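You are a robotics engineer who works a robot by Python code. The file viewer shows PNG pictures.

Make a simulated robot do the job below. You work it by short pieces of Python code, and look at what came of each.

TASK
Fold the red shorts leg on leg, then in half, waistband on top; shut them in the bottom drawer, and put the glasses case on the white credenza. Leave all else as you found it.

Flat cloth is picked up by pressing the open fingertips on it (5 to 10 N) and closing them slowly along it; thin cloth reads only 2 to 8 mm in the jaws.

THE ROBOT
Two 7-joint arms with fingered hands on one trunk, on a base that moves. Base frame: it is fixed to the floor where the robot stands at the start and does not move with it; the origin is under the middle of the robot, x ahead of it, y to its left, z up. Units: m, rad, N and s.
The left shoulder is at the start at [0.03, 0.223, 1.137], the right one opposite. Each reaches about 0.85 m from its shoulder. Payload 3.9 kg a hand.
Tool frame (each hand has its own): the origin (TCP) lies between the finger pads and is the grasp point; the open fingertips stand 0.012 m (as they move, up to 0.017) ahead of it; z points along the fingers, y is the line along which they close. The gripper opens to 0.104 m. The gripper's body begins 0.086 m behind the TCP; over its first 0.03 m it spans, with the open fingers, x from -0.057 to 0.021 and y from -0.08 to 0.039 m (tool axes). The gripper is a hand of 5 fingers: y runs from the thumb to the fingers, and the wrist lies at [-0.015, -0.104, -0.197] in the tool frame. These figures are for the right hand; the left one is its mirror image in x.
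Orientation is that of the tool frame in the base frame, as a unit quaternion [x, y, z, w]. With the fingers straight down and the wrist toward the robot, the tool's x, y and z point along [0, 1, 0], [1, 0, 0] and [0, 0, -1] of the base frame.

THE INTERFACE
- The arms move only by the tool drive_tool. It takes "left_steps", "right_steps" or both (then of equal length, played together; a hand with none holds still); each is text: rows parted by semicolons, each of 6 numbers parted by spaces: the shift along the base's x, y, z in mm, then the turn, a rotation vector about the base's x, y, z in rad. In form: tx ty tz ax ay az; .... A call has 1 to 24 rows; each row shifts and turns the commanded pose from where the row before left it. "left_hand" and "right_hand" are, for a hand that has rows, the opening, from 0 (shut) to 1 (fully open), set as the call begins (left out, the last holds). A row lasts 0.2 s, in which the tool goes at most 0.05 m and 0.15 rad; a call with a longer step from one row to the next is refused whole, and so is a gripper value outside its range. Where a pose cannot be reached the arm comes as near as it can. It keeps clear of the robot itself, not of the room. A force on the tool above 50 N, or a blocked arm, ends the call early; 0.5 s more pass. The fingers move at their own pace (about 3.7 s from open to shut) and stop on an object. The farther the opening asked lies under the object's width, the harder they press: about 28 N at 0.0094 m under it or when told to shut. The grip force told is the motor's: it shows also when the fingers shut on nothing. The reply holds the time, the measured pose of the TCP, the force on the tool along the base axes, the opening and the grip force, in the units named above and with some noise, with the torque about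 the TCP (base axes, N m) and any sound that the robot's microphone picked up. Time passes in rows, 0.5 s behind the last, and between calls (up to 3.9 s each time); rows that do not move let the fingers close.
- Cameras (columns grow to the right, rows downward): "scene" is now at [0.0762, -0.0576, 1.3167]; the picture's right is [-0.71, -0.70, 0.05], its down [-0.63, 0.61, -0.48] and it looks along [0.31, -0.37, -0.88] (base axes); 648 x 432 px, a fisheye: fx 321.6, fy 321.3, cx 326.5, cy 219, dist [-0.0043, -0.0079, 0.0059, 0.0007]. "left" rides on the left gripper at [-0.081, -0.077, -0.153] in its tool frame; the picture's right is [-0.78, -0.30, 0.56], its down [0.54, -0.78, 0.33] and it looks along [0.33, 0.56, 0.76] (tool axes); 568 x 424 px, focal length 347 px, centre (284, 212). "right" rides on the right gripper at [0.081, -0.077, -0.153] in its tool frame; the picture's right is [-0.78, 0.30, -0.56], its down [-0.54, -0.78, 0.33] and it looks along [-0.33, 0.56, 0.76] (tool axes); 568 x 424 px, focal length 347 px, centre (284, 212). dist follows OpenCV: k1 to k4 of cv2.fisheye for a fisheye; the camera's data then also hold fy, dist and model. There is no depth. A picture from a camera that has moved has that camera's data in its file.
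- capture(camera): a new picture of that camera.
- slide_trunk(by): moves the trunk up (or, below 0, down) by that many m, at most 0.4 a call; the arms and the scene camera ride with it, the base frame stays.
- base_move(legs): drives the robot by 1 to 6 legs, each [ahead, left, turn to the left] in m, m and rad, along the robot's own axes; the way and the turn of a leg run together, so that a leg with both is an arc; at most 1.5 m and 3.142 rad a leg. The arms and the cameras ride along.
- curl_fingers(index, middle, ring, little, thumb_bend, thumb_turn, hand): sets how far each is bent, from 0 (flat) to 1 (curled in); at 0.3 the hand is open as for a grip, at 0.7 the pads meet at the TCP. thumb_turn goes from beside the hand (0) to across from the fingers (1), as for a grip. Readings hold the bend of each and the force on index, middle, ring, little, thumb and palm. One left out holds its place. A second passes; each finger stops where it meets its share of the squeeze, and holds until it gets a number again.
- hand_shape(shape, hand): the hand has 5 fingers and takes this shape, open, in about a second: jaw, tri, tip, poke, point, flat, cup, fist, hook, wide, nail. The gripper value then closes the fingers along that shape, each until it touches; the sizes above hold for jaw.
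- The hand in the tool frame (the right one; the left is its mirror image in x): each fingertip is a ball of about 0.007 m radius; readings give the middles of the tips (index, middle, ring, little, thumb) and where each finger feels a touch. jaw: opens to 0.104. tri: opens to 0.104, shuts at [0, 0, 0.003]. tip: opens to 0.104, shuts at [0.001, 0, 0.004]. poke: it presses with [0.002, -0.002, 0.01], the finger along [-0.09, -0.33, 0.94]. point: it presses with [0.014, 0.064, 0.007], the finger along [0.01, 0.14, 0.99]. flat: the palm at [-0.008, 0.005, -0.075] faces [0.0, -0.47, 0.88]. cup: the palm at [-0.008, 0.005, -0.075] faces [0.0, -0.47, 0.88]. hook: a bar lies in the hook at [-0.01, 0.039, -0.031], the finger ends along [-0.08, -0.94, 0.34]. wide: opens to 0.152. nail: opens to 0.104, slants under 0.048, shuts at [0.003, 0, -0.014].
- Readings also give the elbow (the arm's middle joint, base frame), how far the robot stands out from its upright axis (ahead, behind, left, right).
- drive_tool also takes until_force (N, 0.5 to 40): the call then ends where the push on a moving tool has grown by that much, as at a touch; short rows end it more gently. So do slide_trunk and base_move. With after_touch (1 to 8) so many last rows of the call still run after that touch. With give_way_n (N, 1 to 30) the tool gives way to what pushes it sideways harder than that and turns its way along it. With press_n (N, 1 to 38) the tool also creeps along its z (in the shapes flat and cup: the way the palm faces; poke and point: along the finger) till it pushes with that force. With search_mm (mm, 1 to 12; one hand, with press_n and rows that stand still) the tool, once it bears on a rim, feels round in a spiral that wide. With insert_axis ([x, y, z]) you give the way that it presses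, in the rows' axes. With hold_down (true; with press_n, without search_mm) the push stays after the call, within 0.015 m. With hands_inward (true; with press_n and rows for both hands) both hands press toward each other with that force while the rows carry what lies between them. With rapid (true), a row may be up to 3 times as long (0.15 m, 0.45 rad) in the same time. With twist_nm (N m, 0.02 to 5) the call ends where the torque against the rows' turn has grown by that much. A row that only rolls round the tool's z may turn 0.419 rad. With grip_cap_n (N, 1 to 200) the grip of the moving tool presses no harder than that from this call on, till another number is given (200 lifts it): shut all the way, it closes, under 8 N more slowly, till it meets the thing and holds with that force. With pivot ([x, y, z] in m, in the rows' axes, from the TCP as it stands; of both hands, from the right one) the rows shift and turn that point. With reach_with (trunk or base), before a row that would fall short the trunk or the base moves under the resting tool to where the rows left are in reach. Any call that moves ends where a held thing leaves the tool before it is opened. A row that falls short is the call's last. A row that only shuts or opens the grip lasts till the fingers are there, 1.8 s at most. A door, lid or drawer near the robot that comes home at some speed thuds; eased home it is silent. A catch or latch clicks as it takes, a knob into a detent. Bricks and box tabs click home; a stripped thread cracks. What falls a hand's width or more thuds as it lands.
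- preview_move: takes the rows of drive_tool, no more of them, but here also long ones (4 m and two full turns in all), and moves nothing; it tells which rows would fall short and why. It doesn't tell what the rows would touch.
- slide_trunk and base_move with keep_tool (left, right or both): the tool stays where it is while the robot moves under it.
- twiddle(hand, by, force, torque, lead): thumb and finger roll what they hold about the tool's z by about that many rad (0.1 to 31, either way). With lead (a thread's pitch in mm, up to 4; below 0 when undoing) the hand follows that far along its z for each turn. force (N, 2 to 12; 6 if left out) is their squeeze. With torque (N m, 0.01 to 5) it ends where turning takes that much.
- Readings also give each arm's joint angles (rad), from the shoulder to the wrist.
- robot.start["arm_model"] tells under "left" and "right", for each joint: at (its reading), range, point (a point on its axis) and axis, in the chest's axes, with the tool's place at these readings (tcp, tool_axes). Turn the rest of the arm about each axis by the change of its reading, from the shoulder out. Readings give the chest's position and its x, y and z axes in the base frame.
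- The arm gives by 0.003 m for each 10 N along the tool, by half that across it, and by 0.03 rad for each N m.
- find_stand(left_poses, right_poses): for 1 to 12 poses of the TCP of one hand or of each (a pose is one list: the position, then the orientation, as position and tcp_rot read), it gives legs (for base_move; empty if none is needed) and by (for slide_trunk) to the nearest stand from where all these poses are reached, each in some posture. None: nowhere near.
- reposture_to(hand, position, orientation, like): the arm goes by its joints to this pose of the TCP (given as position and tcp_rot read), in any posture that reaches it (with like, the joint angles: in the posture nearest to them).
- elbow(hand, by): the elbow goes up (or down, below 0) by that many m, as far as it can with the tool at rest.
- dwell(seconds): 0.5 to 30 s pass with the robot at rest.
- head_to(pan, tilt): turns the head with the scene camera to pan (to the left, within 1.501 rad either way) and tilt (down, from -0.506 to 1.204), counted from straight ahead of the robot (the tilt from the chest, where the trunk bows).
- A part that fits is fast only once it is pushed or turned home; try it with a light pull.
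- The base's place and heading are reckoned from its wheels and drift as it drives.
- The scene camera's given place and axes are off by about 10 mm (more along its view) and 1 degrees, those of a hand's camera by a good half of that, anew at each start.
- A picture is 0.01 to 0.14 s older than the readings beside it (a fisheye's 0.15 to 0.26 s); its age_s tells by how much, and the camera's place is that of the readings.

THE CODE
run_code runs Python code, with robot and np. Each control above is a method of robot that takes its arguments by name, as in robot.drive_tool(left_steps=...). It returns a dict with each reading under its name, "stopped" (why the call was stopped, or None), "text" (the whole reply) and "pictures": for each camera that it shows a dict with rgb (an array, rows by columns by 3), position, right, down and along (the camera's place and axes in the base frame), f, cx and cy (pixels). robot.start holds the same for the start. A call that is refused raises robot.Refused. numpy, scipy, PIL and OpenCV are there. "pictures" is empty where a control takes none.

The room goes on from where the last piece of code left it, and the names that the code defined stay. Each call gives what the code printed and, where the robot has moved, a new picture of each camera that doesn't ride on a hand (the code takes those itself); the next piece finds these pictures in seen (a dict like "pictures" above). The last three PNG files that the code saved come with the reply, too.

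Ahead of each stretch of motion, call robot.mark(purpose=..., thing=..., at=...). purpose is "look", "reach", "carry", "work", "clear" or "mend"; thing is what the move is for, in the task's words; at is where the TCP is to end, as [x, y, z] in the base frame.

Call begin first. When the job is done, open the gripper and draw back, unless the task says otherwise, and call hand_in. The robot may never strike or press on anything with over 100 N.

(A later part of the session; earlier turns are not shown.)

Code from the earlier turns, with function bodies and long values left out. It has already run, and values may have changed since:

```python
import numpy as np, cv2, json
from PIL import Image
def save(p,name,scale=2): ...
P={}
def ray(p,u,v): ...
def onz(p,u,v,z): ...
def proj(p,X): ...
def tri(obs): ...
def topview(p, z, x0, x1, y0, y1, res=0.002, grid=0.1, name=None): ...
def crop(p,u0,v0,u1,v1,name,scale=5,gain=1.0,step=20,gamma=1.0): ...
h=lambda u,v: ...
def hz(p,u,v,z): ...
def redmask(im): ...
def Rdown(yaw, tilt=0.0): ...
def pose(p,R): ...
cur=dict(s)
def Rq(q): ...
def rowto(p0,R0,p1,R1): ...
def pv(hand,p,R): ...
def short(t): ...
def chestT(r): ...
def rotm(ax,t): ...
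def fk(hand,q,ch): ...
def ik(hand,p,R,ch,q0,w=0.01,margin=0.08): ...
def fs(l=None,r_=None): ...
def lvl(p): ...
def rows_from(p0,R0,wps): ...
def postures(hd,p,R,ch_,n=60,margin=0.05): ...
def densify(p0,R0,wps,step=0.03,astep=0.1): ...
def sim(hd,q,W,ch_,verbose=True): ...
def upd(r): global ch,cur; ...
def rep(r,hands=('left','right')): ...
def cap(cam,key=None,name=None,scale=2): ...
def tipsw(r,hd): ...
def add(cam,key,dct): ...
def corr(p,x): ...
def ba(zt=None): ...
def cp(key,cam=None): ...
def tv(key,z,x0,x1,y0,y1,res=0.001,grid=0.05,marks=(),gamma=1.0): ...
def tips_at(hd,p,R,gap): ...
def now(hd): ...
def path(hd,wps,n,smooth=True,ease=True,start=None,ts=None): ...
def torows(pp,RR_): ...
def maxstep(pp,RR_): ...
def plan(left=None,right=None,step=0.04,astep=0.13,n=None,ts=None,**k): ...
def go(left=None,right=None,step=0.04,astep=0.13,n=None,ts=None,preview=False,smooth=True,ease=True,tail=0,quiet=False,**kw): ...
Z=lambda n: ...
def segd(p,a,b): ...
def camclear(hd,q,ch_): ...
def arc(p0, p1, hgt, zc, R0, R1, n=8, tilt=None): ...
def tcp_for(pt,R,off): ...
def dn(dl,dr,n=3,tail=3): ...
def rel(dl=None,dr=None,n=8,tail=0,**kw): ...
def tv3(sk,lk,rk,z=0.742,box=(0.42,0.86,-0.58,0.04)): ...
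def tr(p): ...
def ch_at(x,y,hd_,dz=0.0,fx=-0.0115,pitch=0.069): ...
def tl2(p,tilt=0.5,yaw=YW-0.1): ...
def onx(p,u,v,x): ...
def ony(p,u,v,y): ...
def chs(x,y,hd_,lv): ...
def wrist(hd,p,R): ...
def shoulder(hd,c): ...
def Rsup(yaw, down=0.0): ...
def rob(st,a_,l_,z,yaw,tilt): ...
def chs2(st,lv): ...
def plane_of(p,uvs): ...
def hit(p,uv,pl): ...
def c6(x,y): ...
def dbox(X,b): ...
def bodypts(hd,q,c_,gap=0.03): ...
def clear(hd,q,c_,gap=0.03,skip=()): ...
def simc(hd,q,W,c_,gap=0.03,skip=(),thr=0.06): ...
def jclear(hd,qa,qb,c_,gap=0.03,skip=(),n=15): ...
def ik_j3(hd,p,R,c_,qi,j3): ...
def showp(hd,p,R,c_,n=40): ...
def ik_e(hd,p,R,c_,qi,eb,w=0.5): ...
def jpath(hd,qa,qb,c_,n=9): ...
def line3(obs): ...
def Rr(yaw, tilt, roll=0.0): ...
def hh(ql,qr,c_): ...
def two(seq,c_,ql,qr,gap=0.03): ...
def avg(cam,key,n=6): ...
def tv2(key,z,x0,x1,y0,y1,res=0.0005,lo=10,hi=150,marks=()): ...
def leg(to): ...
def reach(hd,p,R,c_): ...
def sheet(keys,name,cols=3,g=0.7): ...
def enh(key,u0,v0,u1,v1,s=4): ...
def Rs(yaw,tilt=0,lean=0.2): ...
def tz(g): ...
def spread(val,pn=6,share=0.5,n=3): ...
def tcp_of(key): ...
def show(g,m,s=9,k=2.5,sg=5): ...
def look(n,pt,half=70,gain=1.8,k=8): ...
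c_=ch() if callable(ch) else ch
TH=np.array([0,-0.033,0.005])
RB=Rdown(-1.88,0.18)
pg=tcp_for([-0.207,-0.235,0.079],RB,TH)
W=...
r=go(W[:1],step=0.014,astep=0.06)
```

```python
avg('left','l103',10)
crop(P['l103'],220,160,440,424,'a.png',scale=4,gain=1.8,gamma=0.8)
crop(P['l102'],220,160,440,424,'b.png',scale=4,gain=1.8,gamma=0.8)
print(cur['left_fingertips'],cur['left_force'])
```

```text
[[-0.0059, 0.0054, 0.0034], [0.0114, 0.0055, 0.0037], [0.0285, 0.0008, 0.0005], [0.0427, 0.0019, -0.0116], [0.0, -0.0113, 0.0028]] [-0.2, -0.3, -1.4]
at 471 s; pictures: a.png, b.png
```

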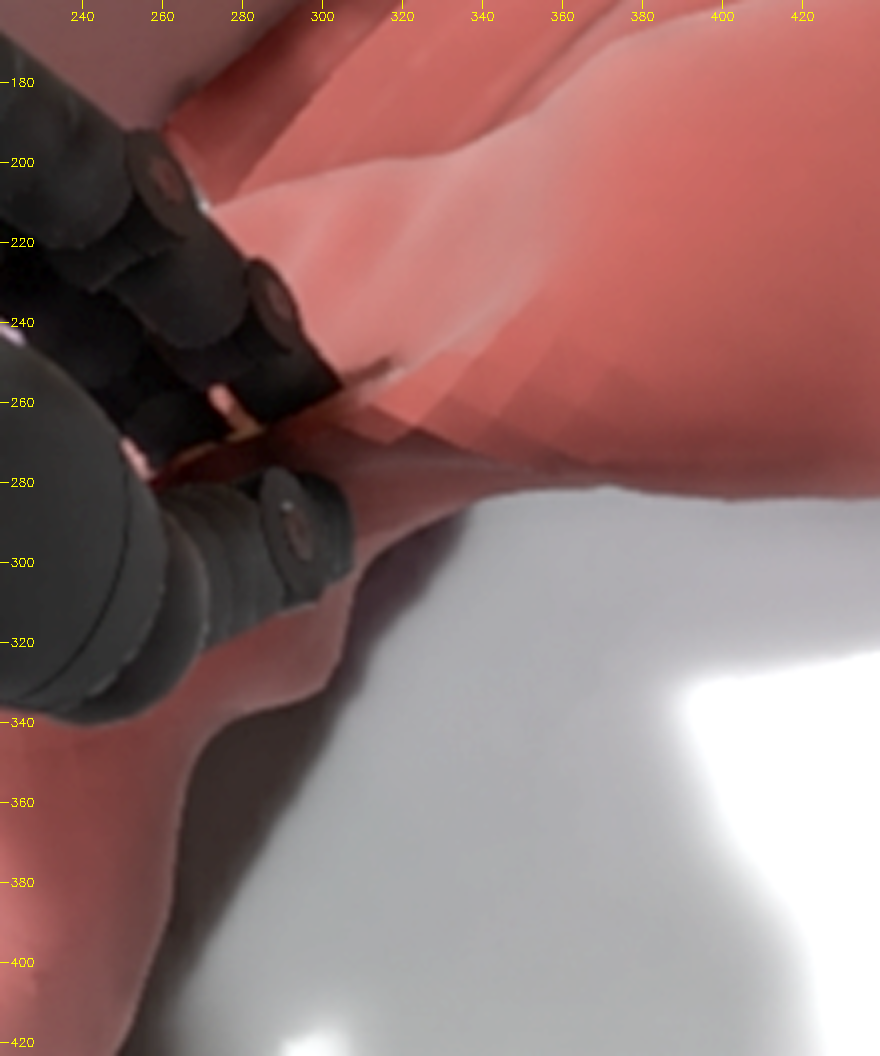

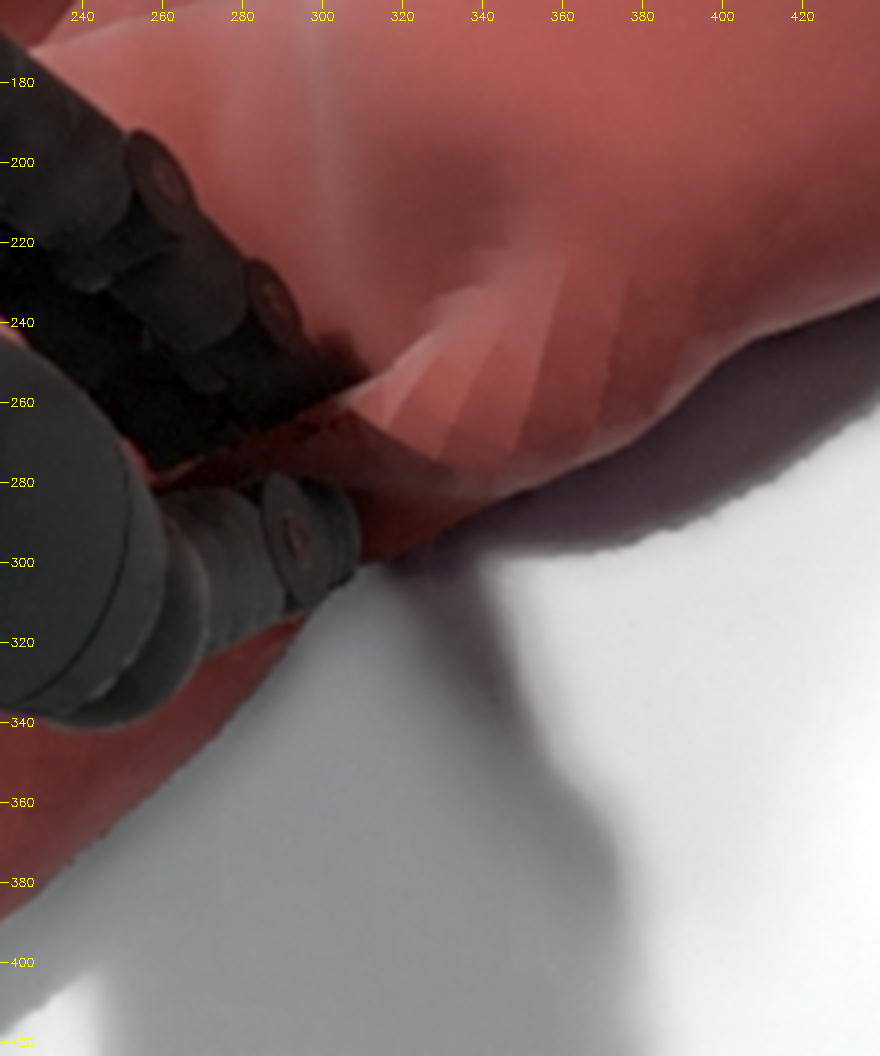

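```python
r=go(W[1:2],step=0.016,astep=0.06)
avg('left','l104',3); avg('scene','s104',5)
r=go([(np.array([-0.215,-0.33,0.37]),Rdown(-1.7,0.1))],step=0.016,astep=0.06,tail=2)
look(105,[-0.215,-0.33,0.25],half=70)
crop(P['s104'],320,100,470,240,'b.png',scale=5,gain=1.5,gamma=0.8)
```

```text
t 472.9 stopped None {"left joints allow a turn about the tool's z of": [5.934, -4.014], 'stops so far': '2, the hardest at 69 N'}
left p [-0.2177, -0.2996, 0.2592] q [0.992, -0.114, -0.006, 0.046] F [-0.1, -0.2, -1.5] gap 0.0 grip 14.2 ff [0.0, 0.0, 0.0, 0.0, 0.0, 0.1]
     j [1.0, 0.953, -1.546, 1.744, -0.14, -1.213, 2.175] elbow [0.038, -0.268, 0.646]
base [-0.0831, 0.254, -2.454] chest [-0.1685, 0.1816, 0.8487] trunk [-0.002, 0.389] out [0.5, 0.47, 0.55, 0.37]
t 476.5 stopped None {'left_mean force': [0.02, -0.33, -1.99], 'right_mean force': [0.31, -0.22, -0.11], "left joints allow a turn about the tool's z of": [1.222, -1.396], 'stops so far': '2, the hardest at 69 N'}
left p [-0.2159, -0.3299, 0.3704] q [0.997, -0.064, -0.003, 0.051] F [0.3, -0.5, -1.8] gap 0.0 grip 13.8 ff [0.0, 0.0, 0.1, 0.0, 0.0, 0.0]
     j [1.112, 1.154, -1.435, 2.056, 0.072, -1.389, 2.058] elbow [0.067, -0.291, 0.704]
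base [-0.0831, 0.254, -2.454] chest [-0.1687, 0.1812, 0.8481] trunk [-0.002, 0.389] out [0.52, 0.47, 0.58, 0.37]
at 477 s; pictures: scene, a.png, c.png, b.png
```

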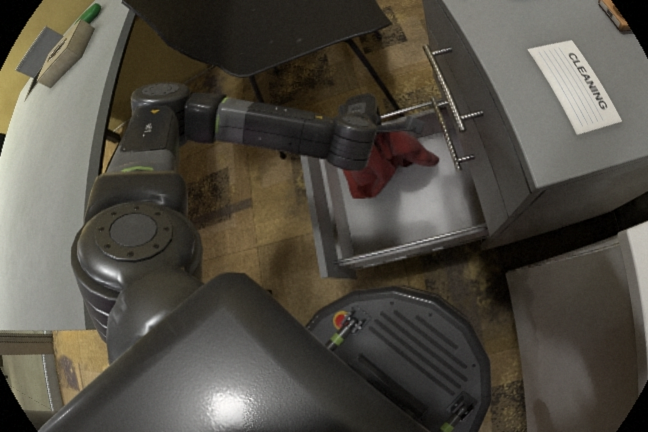

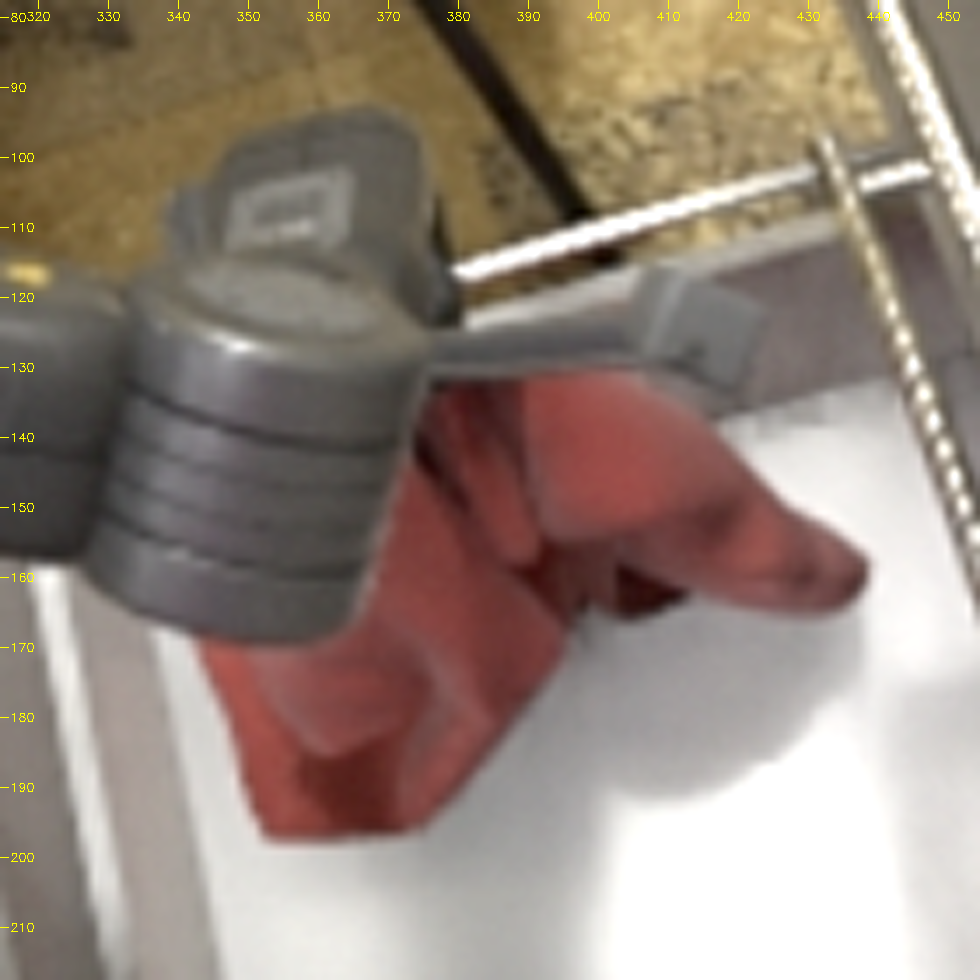

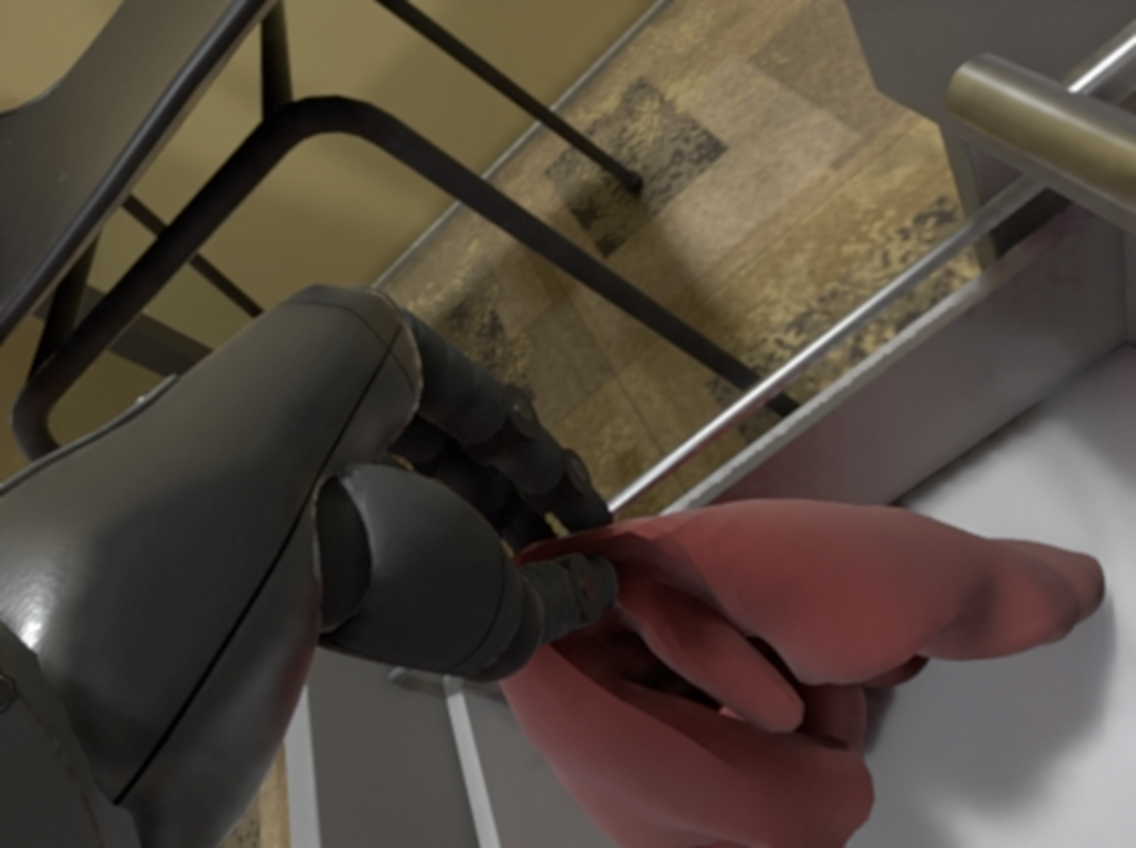

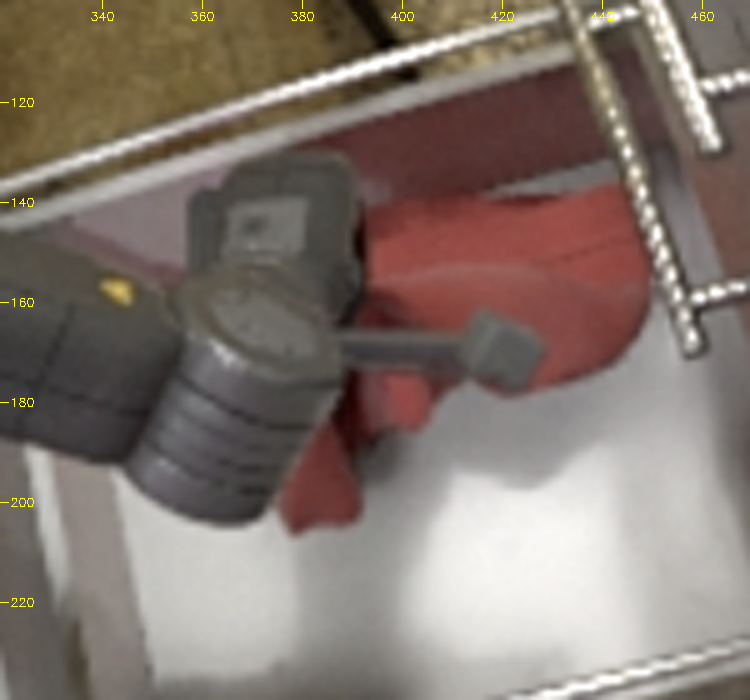

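```python
W=[(np.array([-0.19,-0.29,0.29]),Rdown(-1.7,0.05)),(np.array([-0.16,-0.235,0.20]),Rdown(-1.7,-0.1)),(np.array([-0.145,-0.185,0.14]),Rdown(-1.68,-0.22))]
simc('left',np.array(cur['left_joint angles']),W,c_,gap=0.05,thr=0.07)
robot.mark(purpose='mend',thing='red shorts',at=[-0.145,-0.185,0.14])
r=go(W,step=0.02,astep=0.06)
look(106,[-0.215,-0.27,0.1],half=70)
```

```text
[-0.19 -0.29  0.29] [ 0.98  1.05 -1.51  1.9  -0.06 -1.31  2.2 ] err 0.0 elb [ 0.06 -0.28  0.66] {'h2': (0.068, 'cam')}
    [-0.16  -0.235  0.2  ] [ 0.87  0.92 -1.56  1.68 -0.08 -1.12  2.29] err 0.0 elb [ 0.05 -0.25  0.63] {}
    [-0.145 -0.185  0.14 ] [ 0.8   0.79 -1.57  1.48 -0.06 -0.98  2.34] err 0.0 elb [ 0.04 -0.22  0.59] {'dfront': (0.066, 'hand'), 'dinner': (0.054, 'hand'), 'dnear': (0.037, 'hand')}
t 481.3 stopped None {"left joints allow a turn about the tool's z of": [1.047, -2.618], 'stops so far': '2, the hardest at 69 N'}
left p [-0.145, -0.1846, 0.141] q [0.992, -0.055, 0.008, -0.109] F [0.2, -0.7, 0.2] gap 0.0 grip 14.0 ff [0.0, 0.1, 0.0, 0.1, 0.1, 0.0]
     j [0.82, 0.798, -1.607, 1.489, -0.047, -0.986, 2.358] elbow [0.035, -0.226, 0.596]
base [-0.0831, 0.254, -2.454] chest [-0.1686, 0.1817, 0.8482] trunk [-0.002, 0.389] out [0.39, 0.47, 0.51, 0.37]
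at 481 s; pictures: scene, a.png, c.png
```

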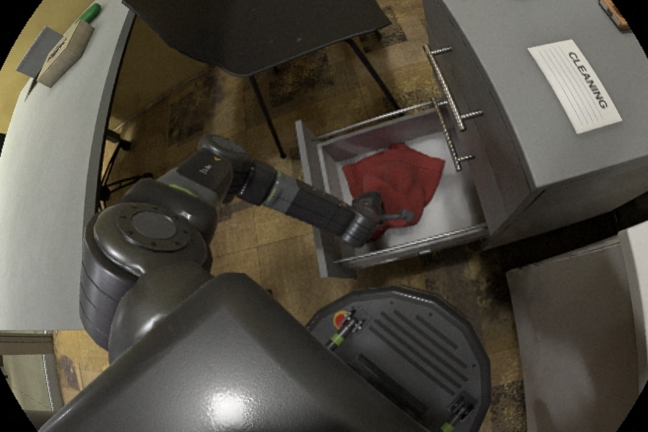

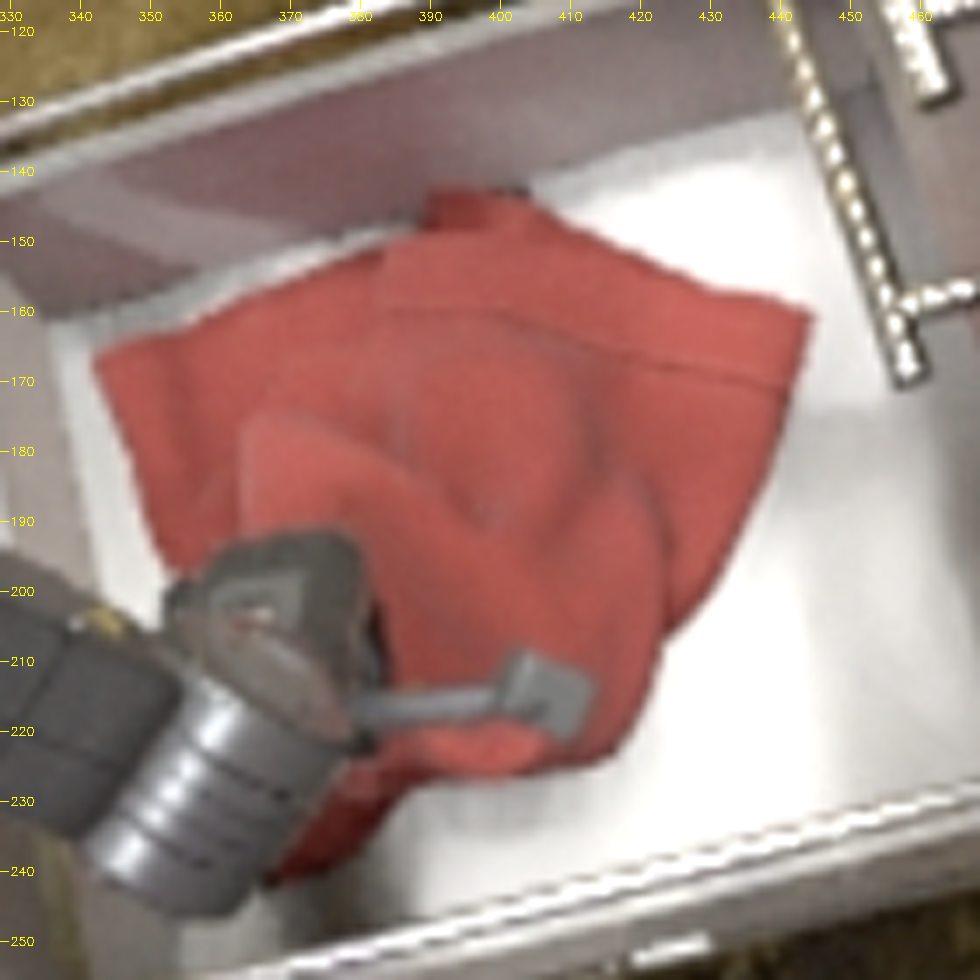

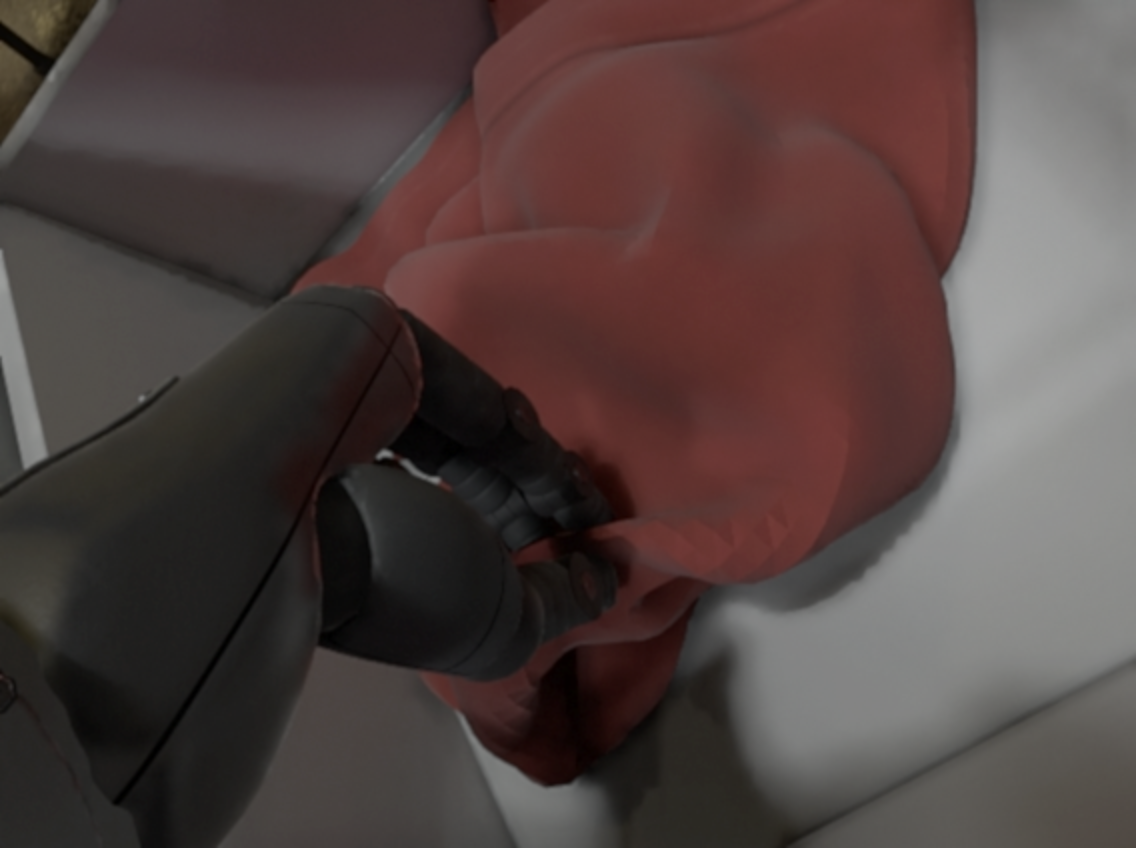

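```python
robot.mark(purpose='clear',thing='red shorts',at=[-0.2,-0.33,0.24])
r=upd(robot.drive_tool(left_steps='; '.join(['0 0 0 0 0 0']*3+['0 -1 6 0 0 0']*5),left_hand=0.42,grip_cap_n=200)); rep(r,['left'])
W=[(np.array([-0.155,-0.215,0.21]),Rdown(-1.75,-0.15)),(np.array([-0.18,-0.29,0.25]),Rdown(-2.2,-0.05)),(np.array([-0.19,-0.335,0.255]),Rdown(-2.7,0.0))]
simc('left',np.array(cur['left_joint angles']),W,c_,gap=0.065,thr=0.07)
r=go(W,step=0.022,astep=0.12)
look(107,[-0.215,-0.25,0.1],half=70,k=14)
Image.fromarray(tv2('s107',0.085,-0.47,0.02,-0.47,-0.03,res=0.0006)).save('b.png')
```

```text
t 484.3 stopped None {"left joints allow a turn about the tool's z of": [1.047, -3.142], 'stops so far': '2, the hardest at 69 N'}
left p [-0.1448, -0.1892, 0.1704] q [0.992, -0.055, 0.008, -0.109] F [0.6, -0.4, -0.1] gap 0.0642 grip 0.0 ff [0.0, 0.0, 0.0, 0.0, 0.1, 0.1]
     j [0.833, 0.873, -1.588, 1.621, -0.024, -1.044, 2.323] elbow [0.047, -0.238, 0.613]
base [-0.0831, 0.254, -2.454] chest [-0.1686, 0.1817, 0.8482] trunk [-0.002, 0.389] out [0.39, 0.47, 0.53, 0.37]
    [-0.155 -0.215  0.21 ] [ 0.88  0.95 -1.59  1.75 -0.06 -1.11  2.26] err 0.0 elb [ 0.06 -0.26  0.63] {'dnear': (0.053, 'hand')}
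    [-0.18 -0.29  0.25] [ 1.03  1.12 -1.64  1.75 -0.2  -0.79  1.97] err 0.0 elb [ 0.07 -0.28  0.69] {'dfar': (0.06, 'hand')}
    [-0.19  -0.335  0.255] [ 1.09  1.18 -1.62  1.56 -0.49 -0.27  1.84] err 0.0 elb [ 0.08 -0.29  0.7 ] {'dfar': (0.041, 'hand')}
t 487.5 stopped None {"left joints allow a turn about the tool's z of": [5.061, -4.189], 'stops so far': '2, the hardest at 69 N'}
left p [-0.1902, -0.3359, 0.2553] q [0.844, -0.537, -0.003, -0.004] F [0.1, 0.0, 0.1] gap 0.0642 grip 0.0 ff [0.1, 0.0, 0.0, 0.1, 0.0, 0.0]
     j [1.079, 1.18, -1.607, 1.55, -0.485, -0.243, 1.841] elbow [0.078, -0.286, 0.706]
base [-0.0831, 0.254, -2.454] chest [-0.1684, 0.1812, 0.8483] trunk [-0.002, 0.389] out [0.54, 0.47, 0.58, 0.37]
at 488 s; pictures: scene, a.png, c.png, b.png
```

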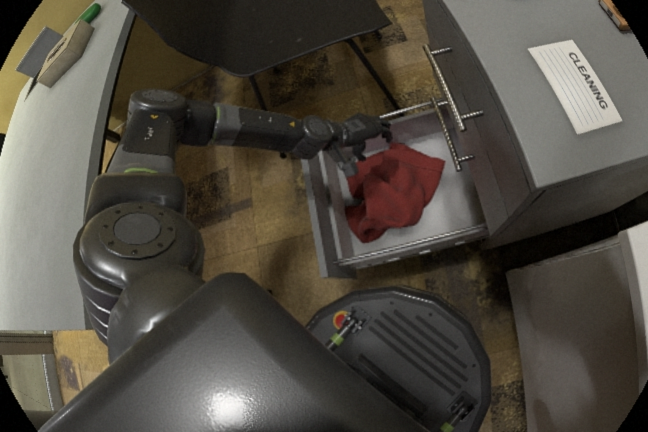

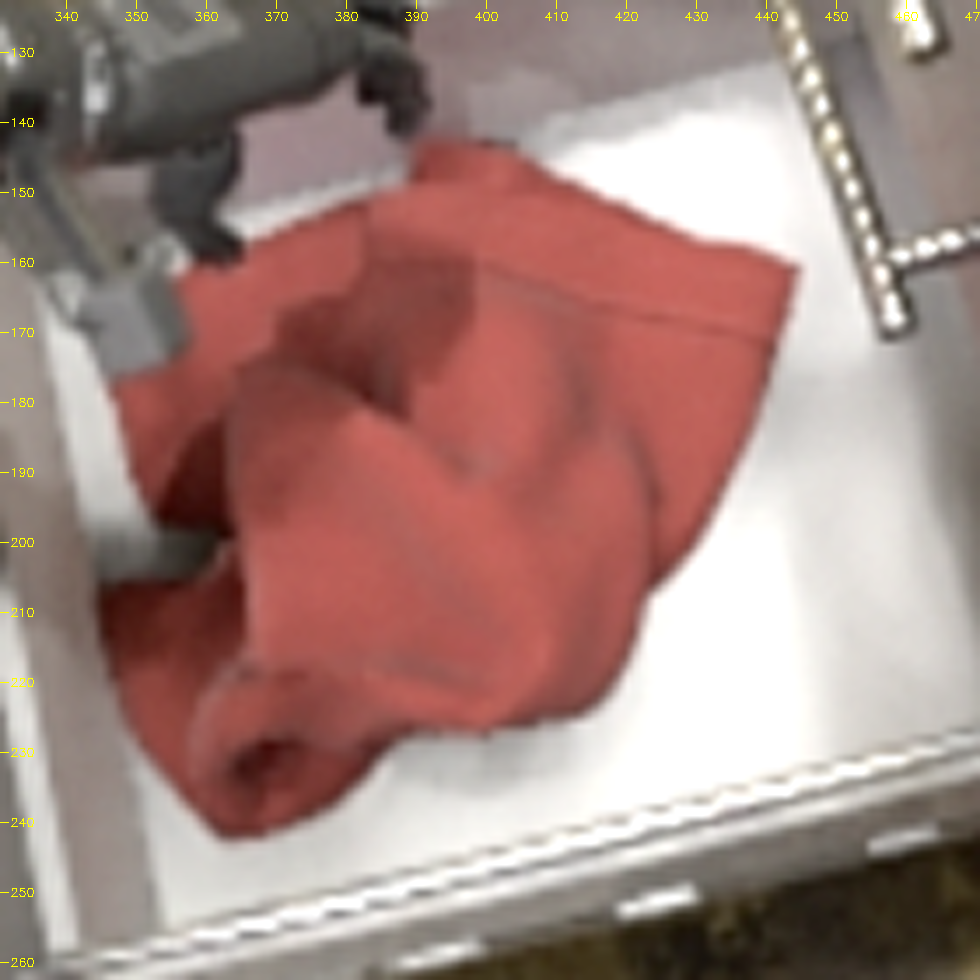

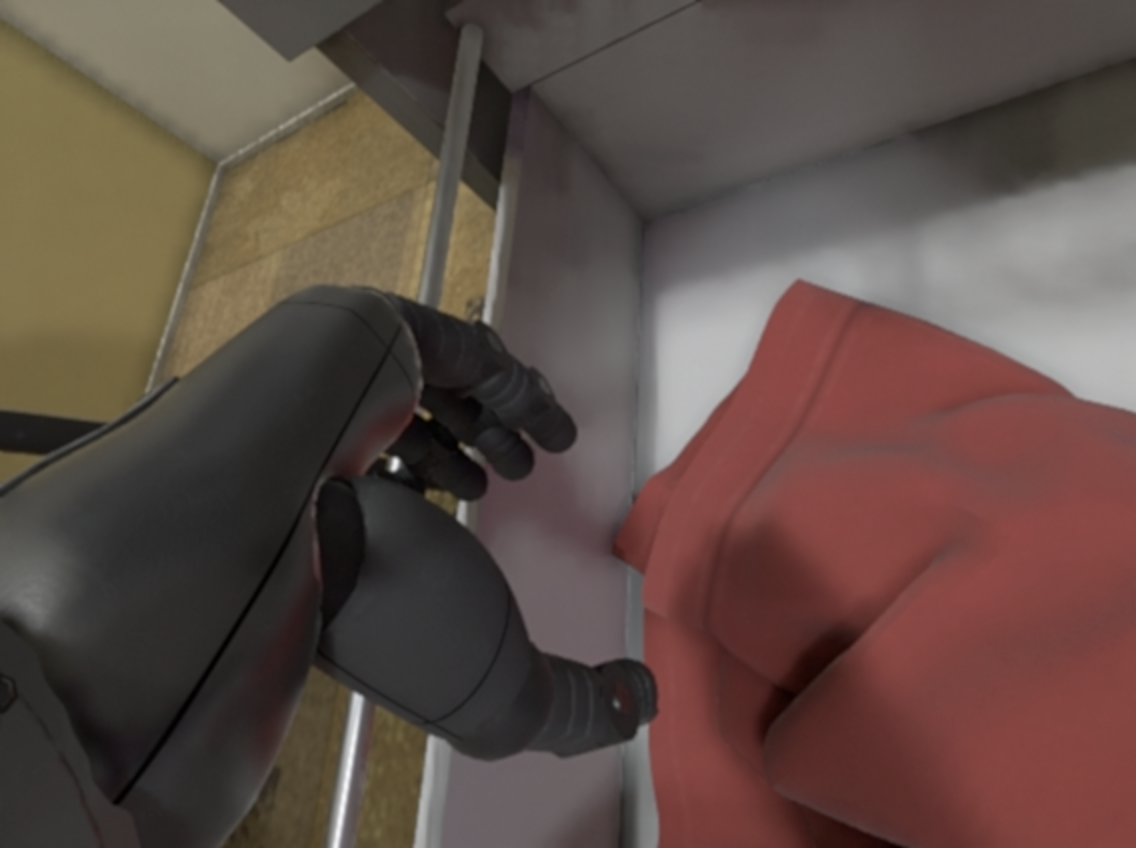

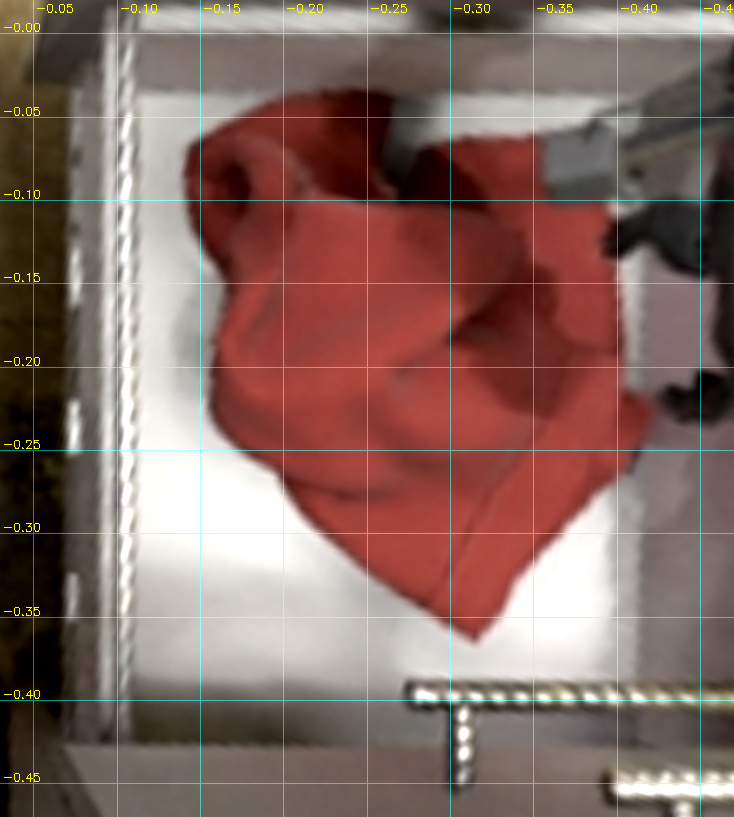

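```python
Image.fromarray(tv('l107',0.08,-0.42,-0.12,-0.44,-0.22,res=0.0003,grid=0.02,gamma=0.7)).save('a.png')
RW=Rdown(-2.1,0.0); F4=np.array([0.0025,0.0275,0.0065])
pw=tcp_for([-0.278,-0.355,0.084],RW,F4); print(pw,pw+RW@np.array([0,-0.0275,0.006]))
W=[(pw+[0.02,0.012,0.10],Rdown(-2.3,0)),(pw+[0,0,0.04],RW),(pw,RW)]
simc('left',np.array(cur['left_joint angles']),W,c_,gap=0.04,thr=0.07); print(reach('left',pw,RW,c_))
```

```text
[-0.2663 -0.33    0.0905] [-0.2524 -0.3063  0.0845]
    [-0.246 -0.318  0.19 ] [ 1.04  0.87 -1.59  1.38 -0.25 -0.61  1.93] err 0.0 elb [ 0.02 -0.27  0.63] {'dfar': (0.025, 'hand')}
    [-0.266 -0.33   0.13 ] [ 1.    0.63 -1.53  1.   -0.23 -0.59  2.05] err 0.0 elb [-0.04 -0.23  0.58] {'dfar': (0.022, 'hand')}
    [-0.266 -0.33   0.091] [ 0.96  0.47 -1.51  0.68 -0.39 -0.44  2.18] err 0.0 elb [-0.07 -0.2   0.55] {'dfar': (0.022, 'hand')}
0.607487264031415
at 488 s; pictures: a.png
```

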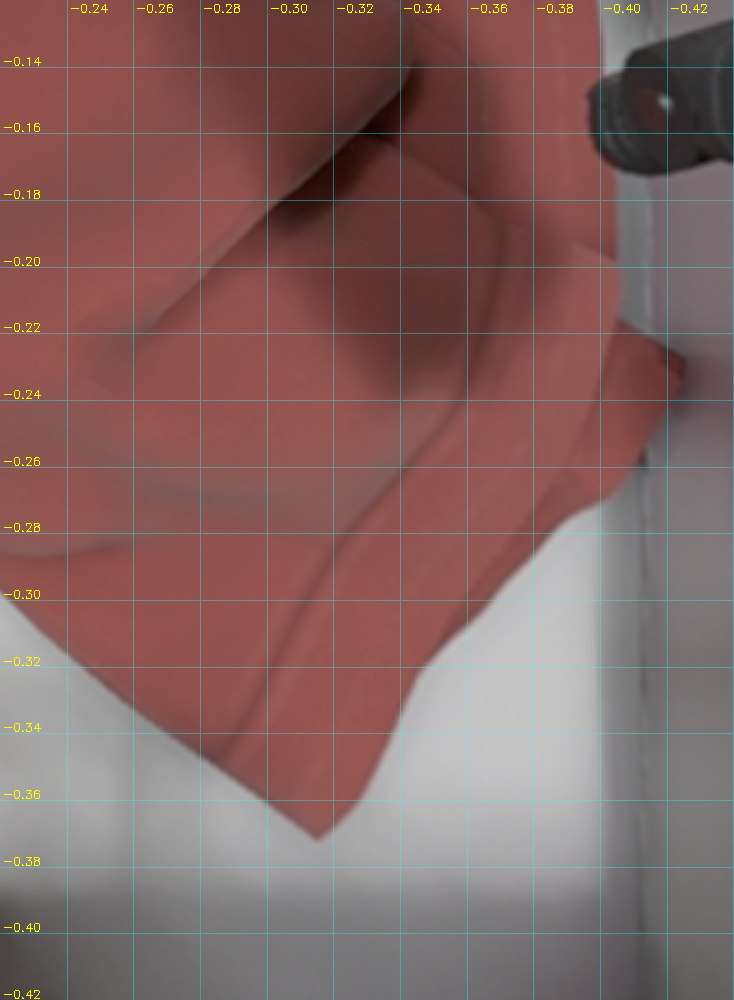

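```python
pw=tcp_for([-0.281,-0.360,0.084],RW,F4)
robot.mark(purpose='mend',thing='red shorts',at=[float(x) for x in pw])
r=go([(pw+[0.025,0.012,0.105],Rdown(-2.3,0)),(pw+[0,0,0.035],RW)],step=0.018,astep=0.08,left_hand=0.27,quiet=True)
cap('left','l108')
r=go([(pw-[0,0,0.008],RW)],step=0.004,ease=False,until_force=6)
print(tipsw(r,'left').round(4),r['left_wrist_torque'])
avg('left','l109',5); sheet(['l108','l109'],'a.png',cols=2,g=0.7)
```

```text
t 493.3 stopped stopped in row 11 (left hand): the force on the tool changed by as much as was asked; the commanded pose now lies on the row's line, as far along as the tool got {"left joints allow a turn about the tool's z of": [0.175, -0.873], 'stops so far': '2, the hardest at 69 N', 'stopped in row 11 (left hand)': "the force on the tool changed by as much as was asked; the commanded pose now lies on the row's line, as far along as the tool got"}
left p [-0.2697, -0.3354, 0.0927] q [0.965, -0.26, 0.003, 0.0] F [0.1, -0.3, 3.6] gap 0.0394 grip 0.0 ff [0.0, 0.0, 0.0, 0.1, 0.0, 0.0]
     j [0.979, 0.468, -1.515, 0.672, -0.354, -0.435, 2.159] elbow [-0.072, -0.196, 0.557]
base [-0.0831, 0.254, -2.454] chest [-0.1691, 0.1818, 0.8479] trunk [-0.002, 0.389] out [0.58, 0.47, 0.41, 0.37]
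[[-0.2885 -0.3557  0.0887]
 [-0.2741 -0.3639  0.0887]
 [-0.2601 -0.3734  0.0927]
 [-0.2476 -0.3828  0.1047]
 [-0.2563 -0.3115  0.0901]] [0.05, -0.02, 0.0]
at 493 s; pictures: scene, a.png
```

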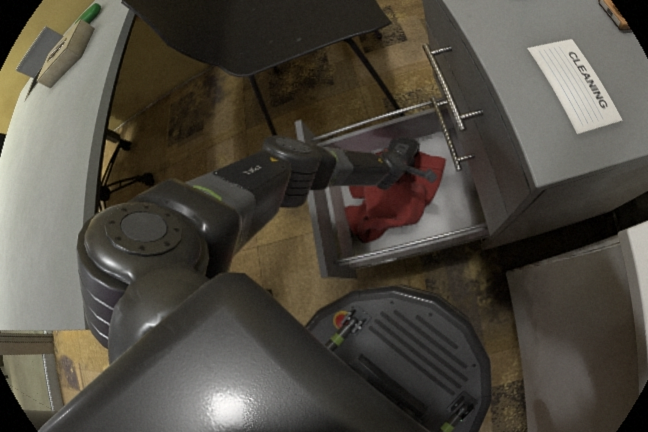

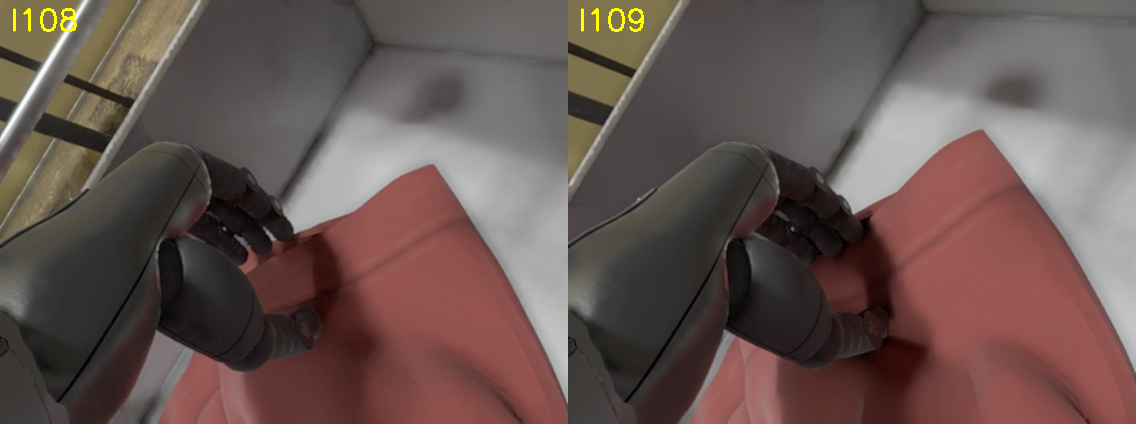

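```python
obs=[('l107',(322.5,109)),('l108',(373,40)),('l71',(232.5,109)),('l73',(207.5,145)),('l74',(196.5,134)),('l100',(437,8))]
try:
    print(tri([(cp(k),u) for k,u in obs]))
except Exception as e:
    print(e); print(tri([(cp(k),u[0],u[1]) for k,u in obs]))
```

```text
not enough values to unpack (expected 3, got 2)
(array([-0.4528, -0.4147,  0.0718]), [0.0017, 0.0034, 0.0018, 0.0038, 0.0017, 0.0021])
at 493 s; pictures: none, as the robot has not moved
```

```python
p,R=now('left'); pw=p+np.array([-0.028,0.018,0])
robot.mark(purpose='mend',thing='red shorts',at=[float(pw[0]),float(pw[1]),0.088])
r=go([(p+[-0.003,0.002,0.018],RW),(pw+[0.002,-0.001,0.018],RW),(pw+[0,0,0.008],RW)],step=0.012,quiet=True)
print(r['stopped'],r['left_position'],r['left_wrist_torque'])
r=go([(pw-[0,0,0.013],RW)],step=0.003,ease=False,until_force=6)
print(tipsw(r,'left').round(4),r['left_wrist_torque'])
avg('left','l110',5); sheet(['l109','l110'],'a.png',cols=2,g=0.7)
```

```text
None [-0.2966, -0.3167, 0.0994] [0.06, 0.03, -0.04]
t 497.1 stopped stopped in row 6 (left hand): the force on the tool changed by as much as was asked; the commanded pose now lies on the row's line, as far along as the tool got {"left joints allow a turn about the tool's z of": [0.349, -0.698], 'stops so far': '2, the hardest at 69 N', 'stopped in row 6 (left hand)': "the force on the tool changed by as much as was asked; the commanded pose now lies on the row's line, as far along as the tool got"}
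left p [-0.2983, -0.3174, 0.0902] q [0.966, -0.26, -0.001, 0.001] F [0.9, -0.1, 3.0] gap 0.0425 grip 0.1 ff [0.1, 0.1, 0.1, 0.1, 0.0, 0.1]
     j [0.983, 0.396, -1.484, 0.634, -0.339, -0.459, 2.115] elbow [-0.089, -0.182, 0.55]
base [-0.0831, 0.254, -2.454] chest [-0.1692, 0.1818, 0.8479] trunk [-0.002, 0.389] out [0.59, 0.47, 0.39, 0.37]
[[-0.3171 -0.3377  0.0864]
 [-0.3022 -0.3467  0.0871]
 [-0.2888 -0.3561  0.0906]
 [-0.276  -0.3647  0.102 ]
 [-0.2835 -0.2931  0.0873]] [0.01, 0.03, -0.03]
at 497 s; pictures: scene, a.png
```

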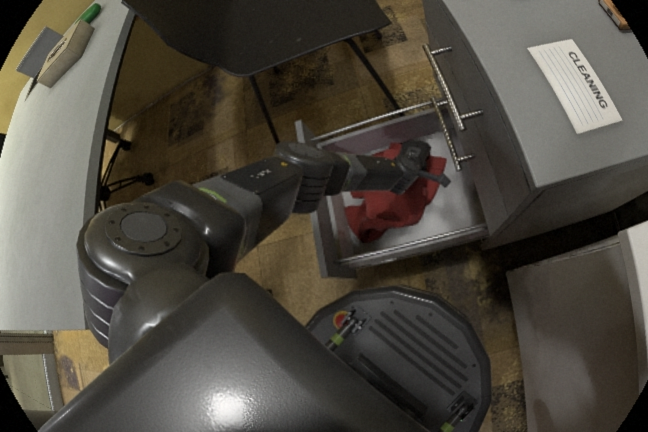

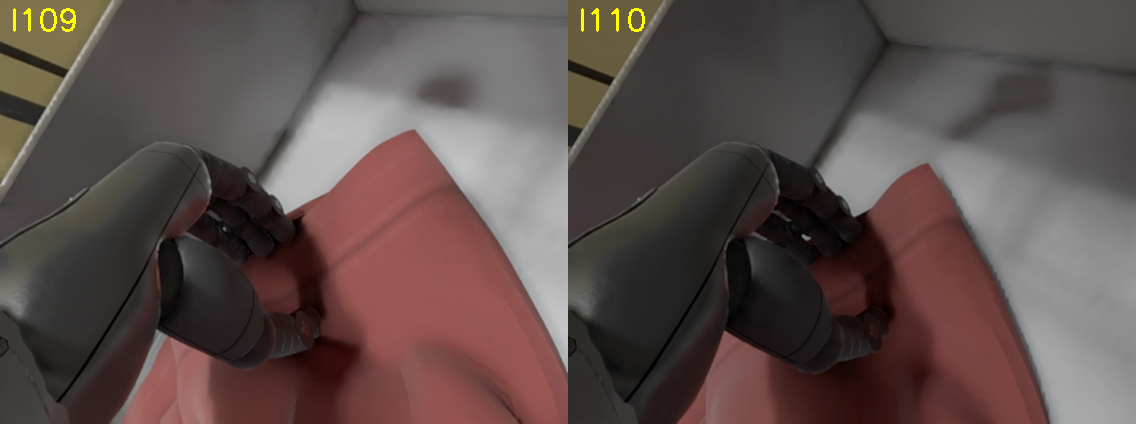

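```python
robot.mark(purpose='mend',thing='red shorts',at=[-0.298,-0.317,0.089])
r=upd(robot.drive_tool(left_steps='; '.join(['0 0 0 0 0 0']*4),press_n=7)); print(tipsw(r,'left')[[0,1,4]].round(4),r['left_force'])
r=upd(robot.drive_tool(left_steps='; '.join(['0 0 0 0 0 0']*11),left_hand=0.0,press_n=7,grip_cap_n=14)); rep(r,['left'])
avg('left','l111',3)
robot.mark(purpose='mend',thing='red shorts',at=[-0.26,-0.30,0.2])
W=[(np.array([-0.292,-0.315,0.125]),RW),(np.array([-0.26,-0.305,0.20]),Rdown(-2.05,0.0))]
r=go(W,step=0.014,astep=0.06)
look(112,[-0.215,-0.28,0.14],half=70); sheet(['l111','l112'],'b.png',cols=2,g=0.7)
```

```text
[[-0.318  -0.3386  0.087 ]
 [-0.3029 -0.3473  0.0856]
 [-0.2837 -0.2929  0.0864]] [0.4, 0.0, 5.8]
t 502.8 stopped None {'left_mean force': [0.68, 0.15, 6.75], 'right_mean force': [0.47, -0.56, -0.07], "left joints allow a turn about the tool's z of": [0.175, -0.698], 'stops so far': '2, the hardest at 69 N'}
left p [-0.2987, -0.3174, 0.0901] q [0.965, -0.262, -0.002, 0.0] F [0.7, 0.2, 6.7] gap 0.0 grip 13.7 ff [0.0, 0.0, 0.0, 0.1, 0.0, 0.0]
     j [0.983, 0.394, -1.478, 0.627, -0.342, -0.447, 2.108] elbow [-0.09, -0.182, 0.55]
base [-0.0831, 0.254, -2.454] chest [-0.1691, 0.1822, 0.848] trunk [-0.002, 0.389] out [0.58, 0.47, 0.39, 0.37]
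t 505.4 stopped None {"left joints allow a turn about the tool's z of": [2.793, -2.618], 'stops so far': '2, the hardest at 69 N'}
left p [-0.259, -0.3048, 0.1979] q [0.971, -0.239, -0.002, 0.0] F [0.3, -0.4, -0.6] gap 0.0 grip 14.1 ff [0.0, 0.0, 0.0, 0.0, 0.0, 0.1]
     j [0.979, 0.822, -1.473, 1.44, -0.136, -0.848, 1.941] elbow [0.01, -0.253, 0.615]
base [-0.0831, 0.254, -2.454] chest [-0.1689, 0.1814, 0.8479] trunk [-0.002, 0.389] out [0.54, 0.47, 0.52, 0.37]
at 505 s; pictures: scene, a.png, c.png, b.png
```

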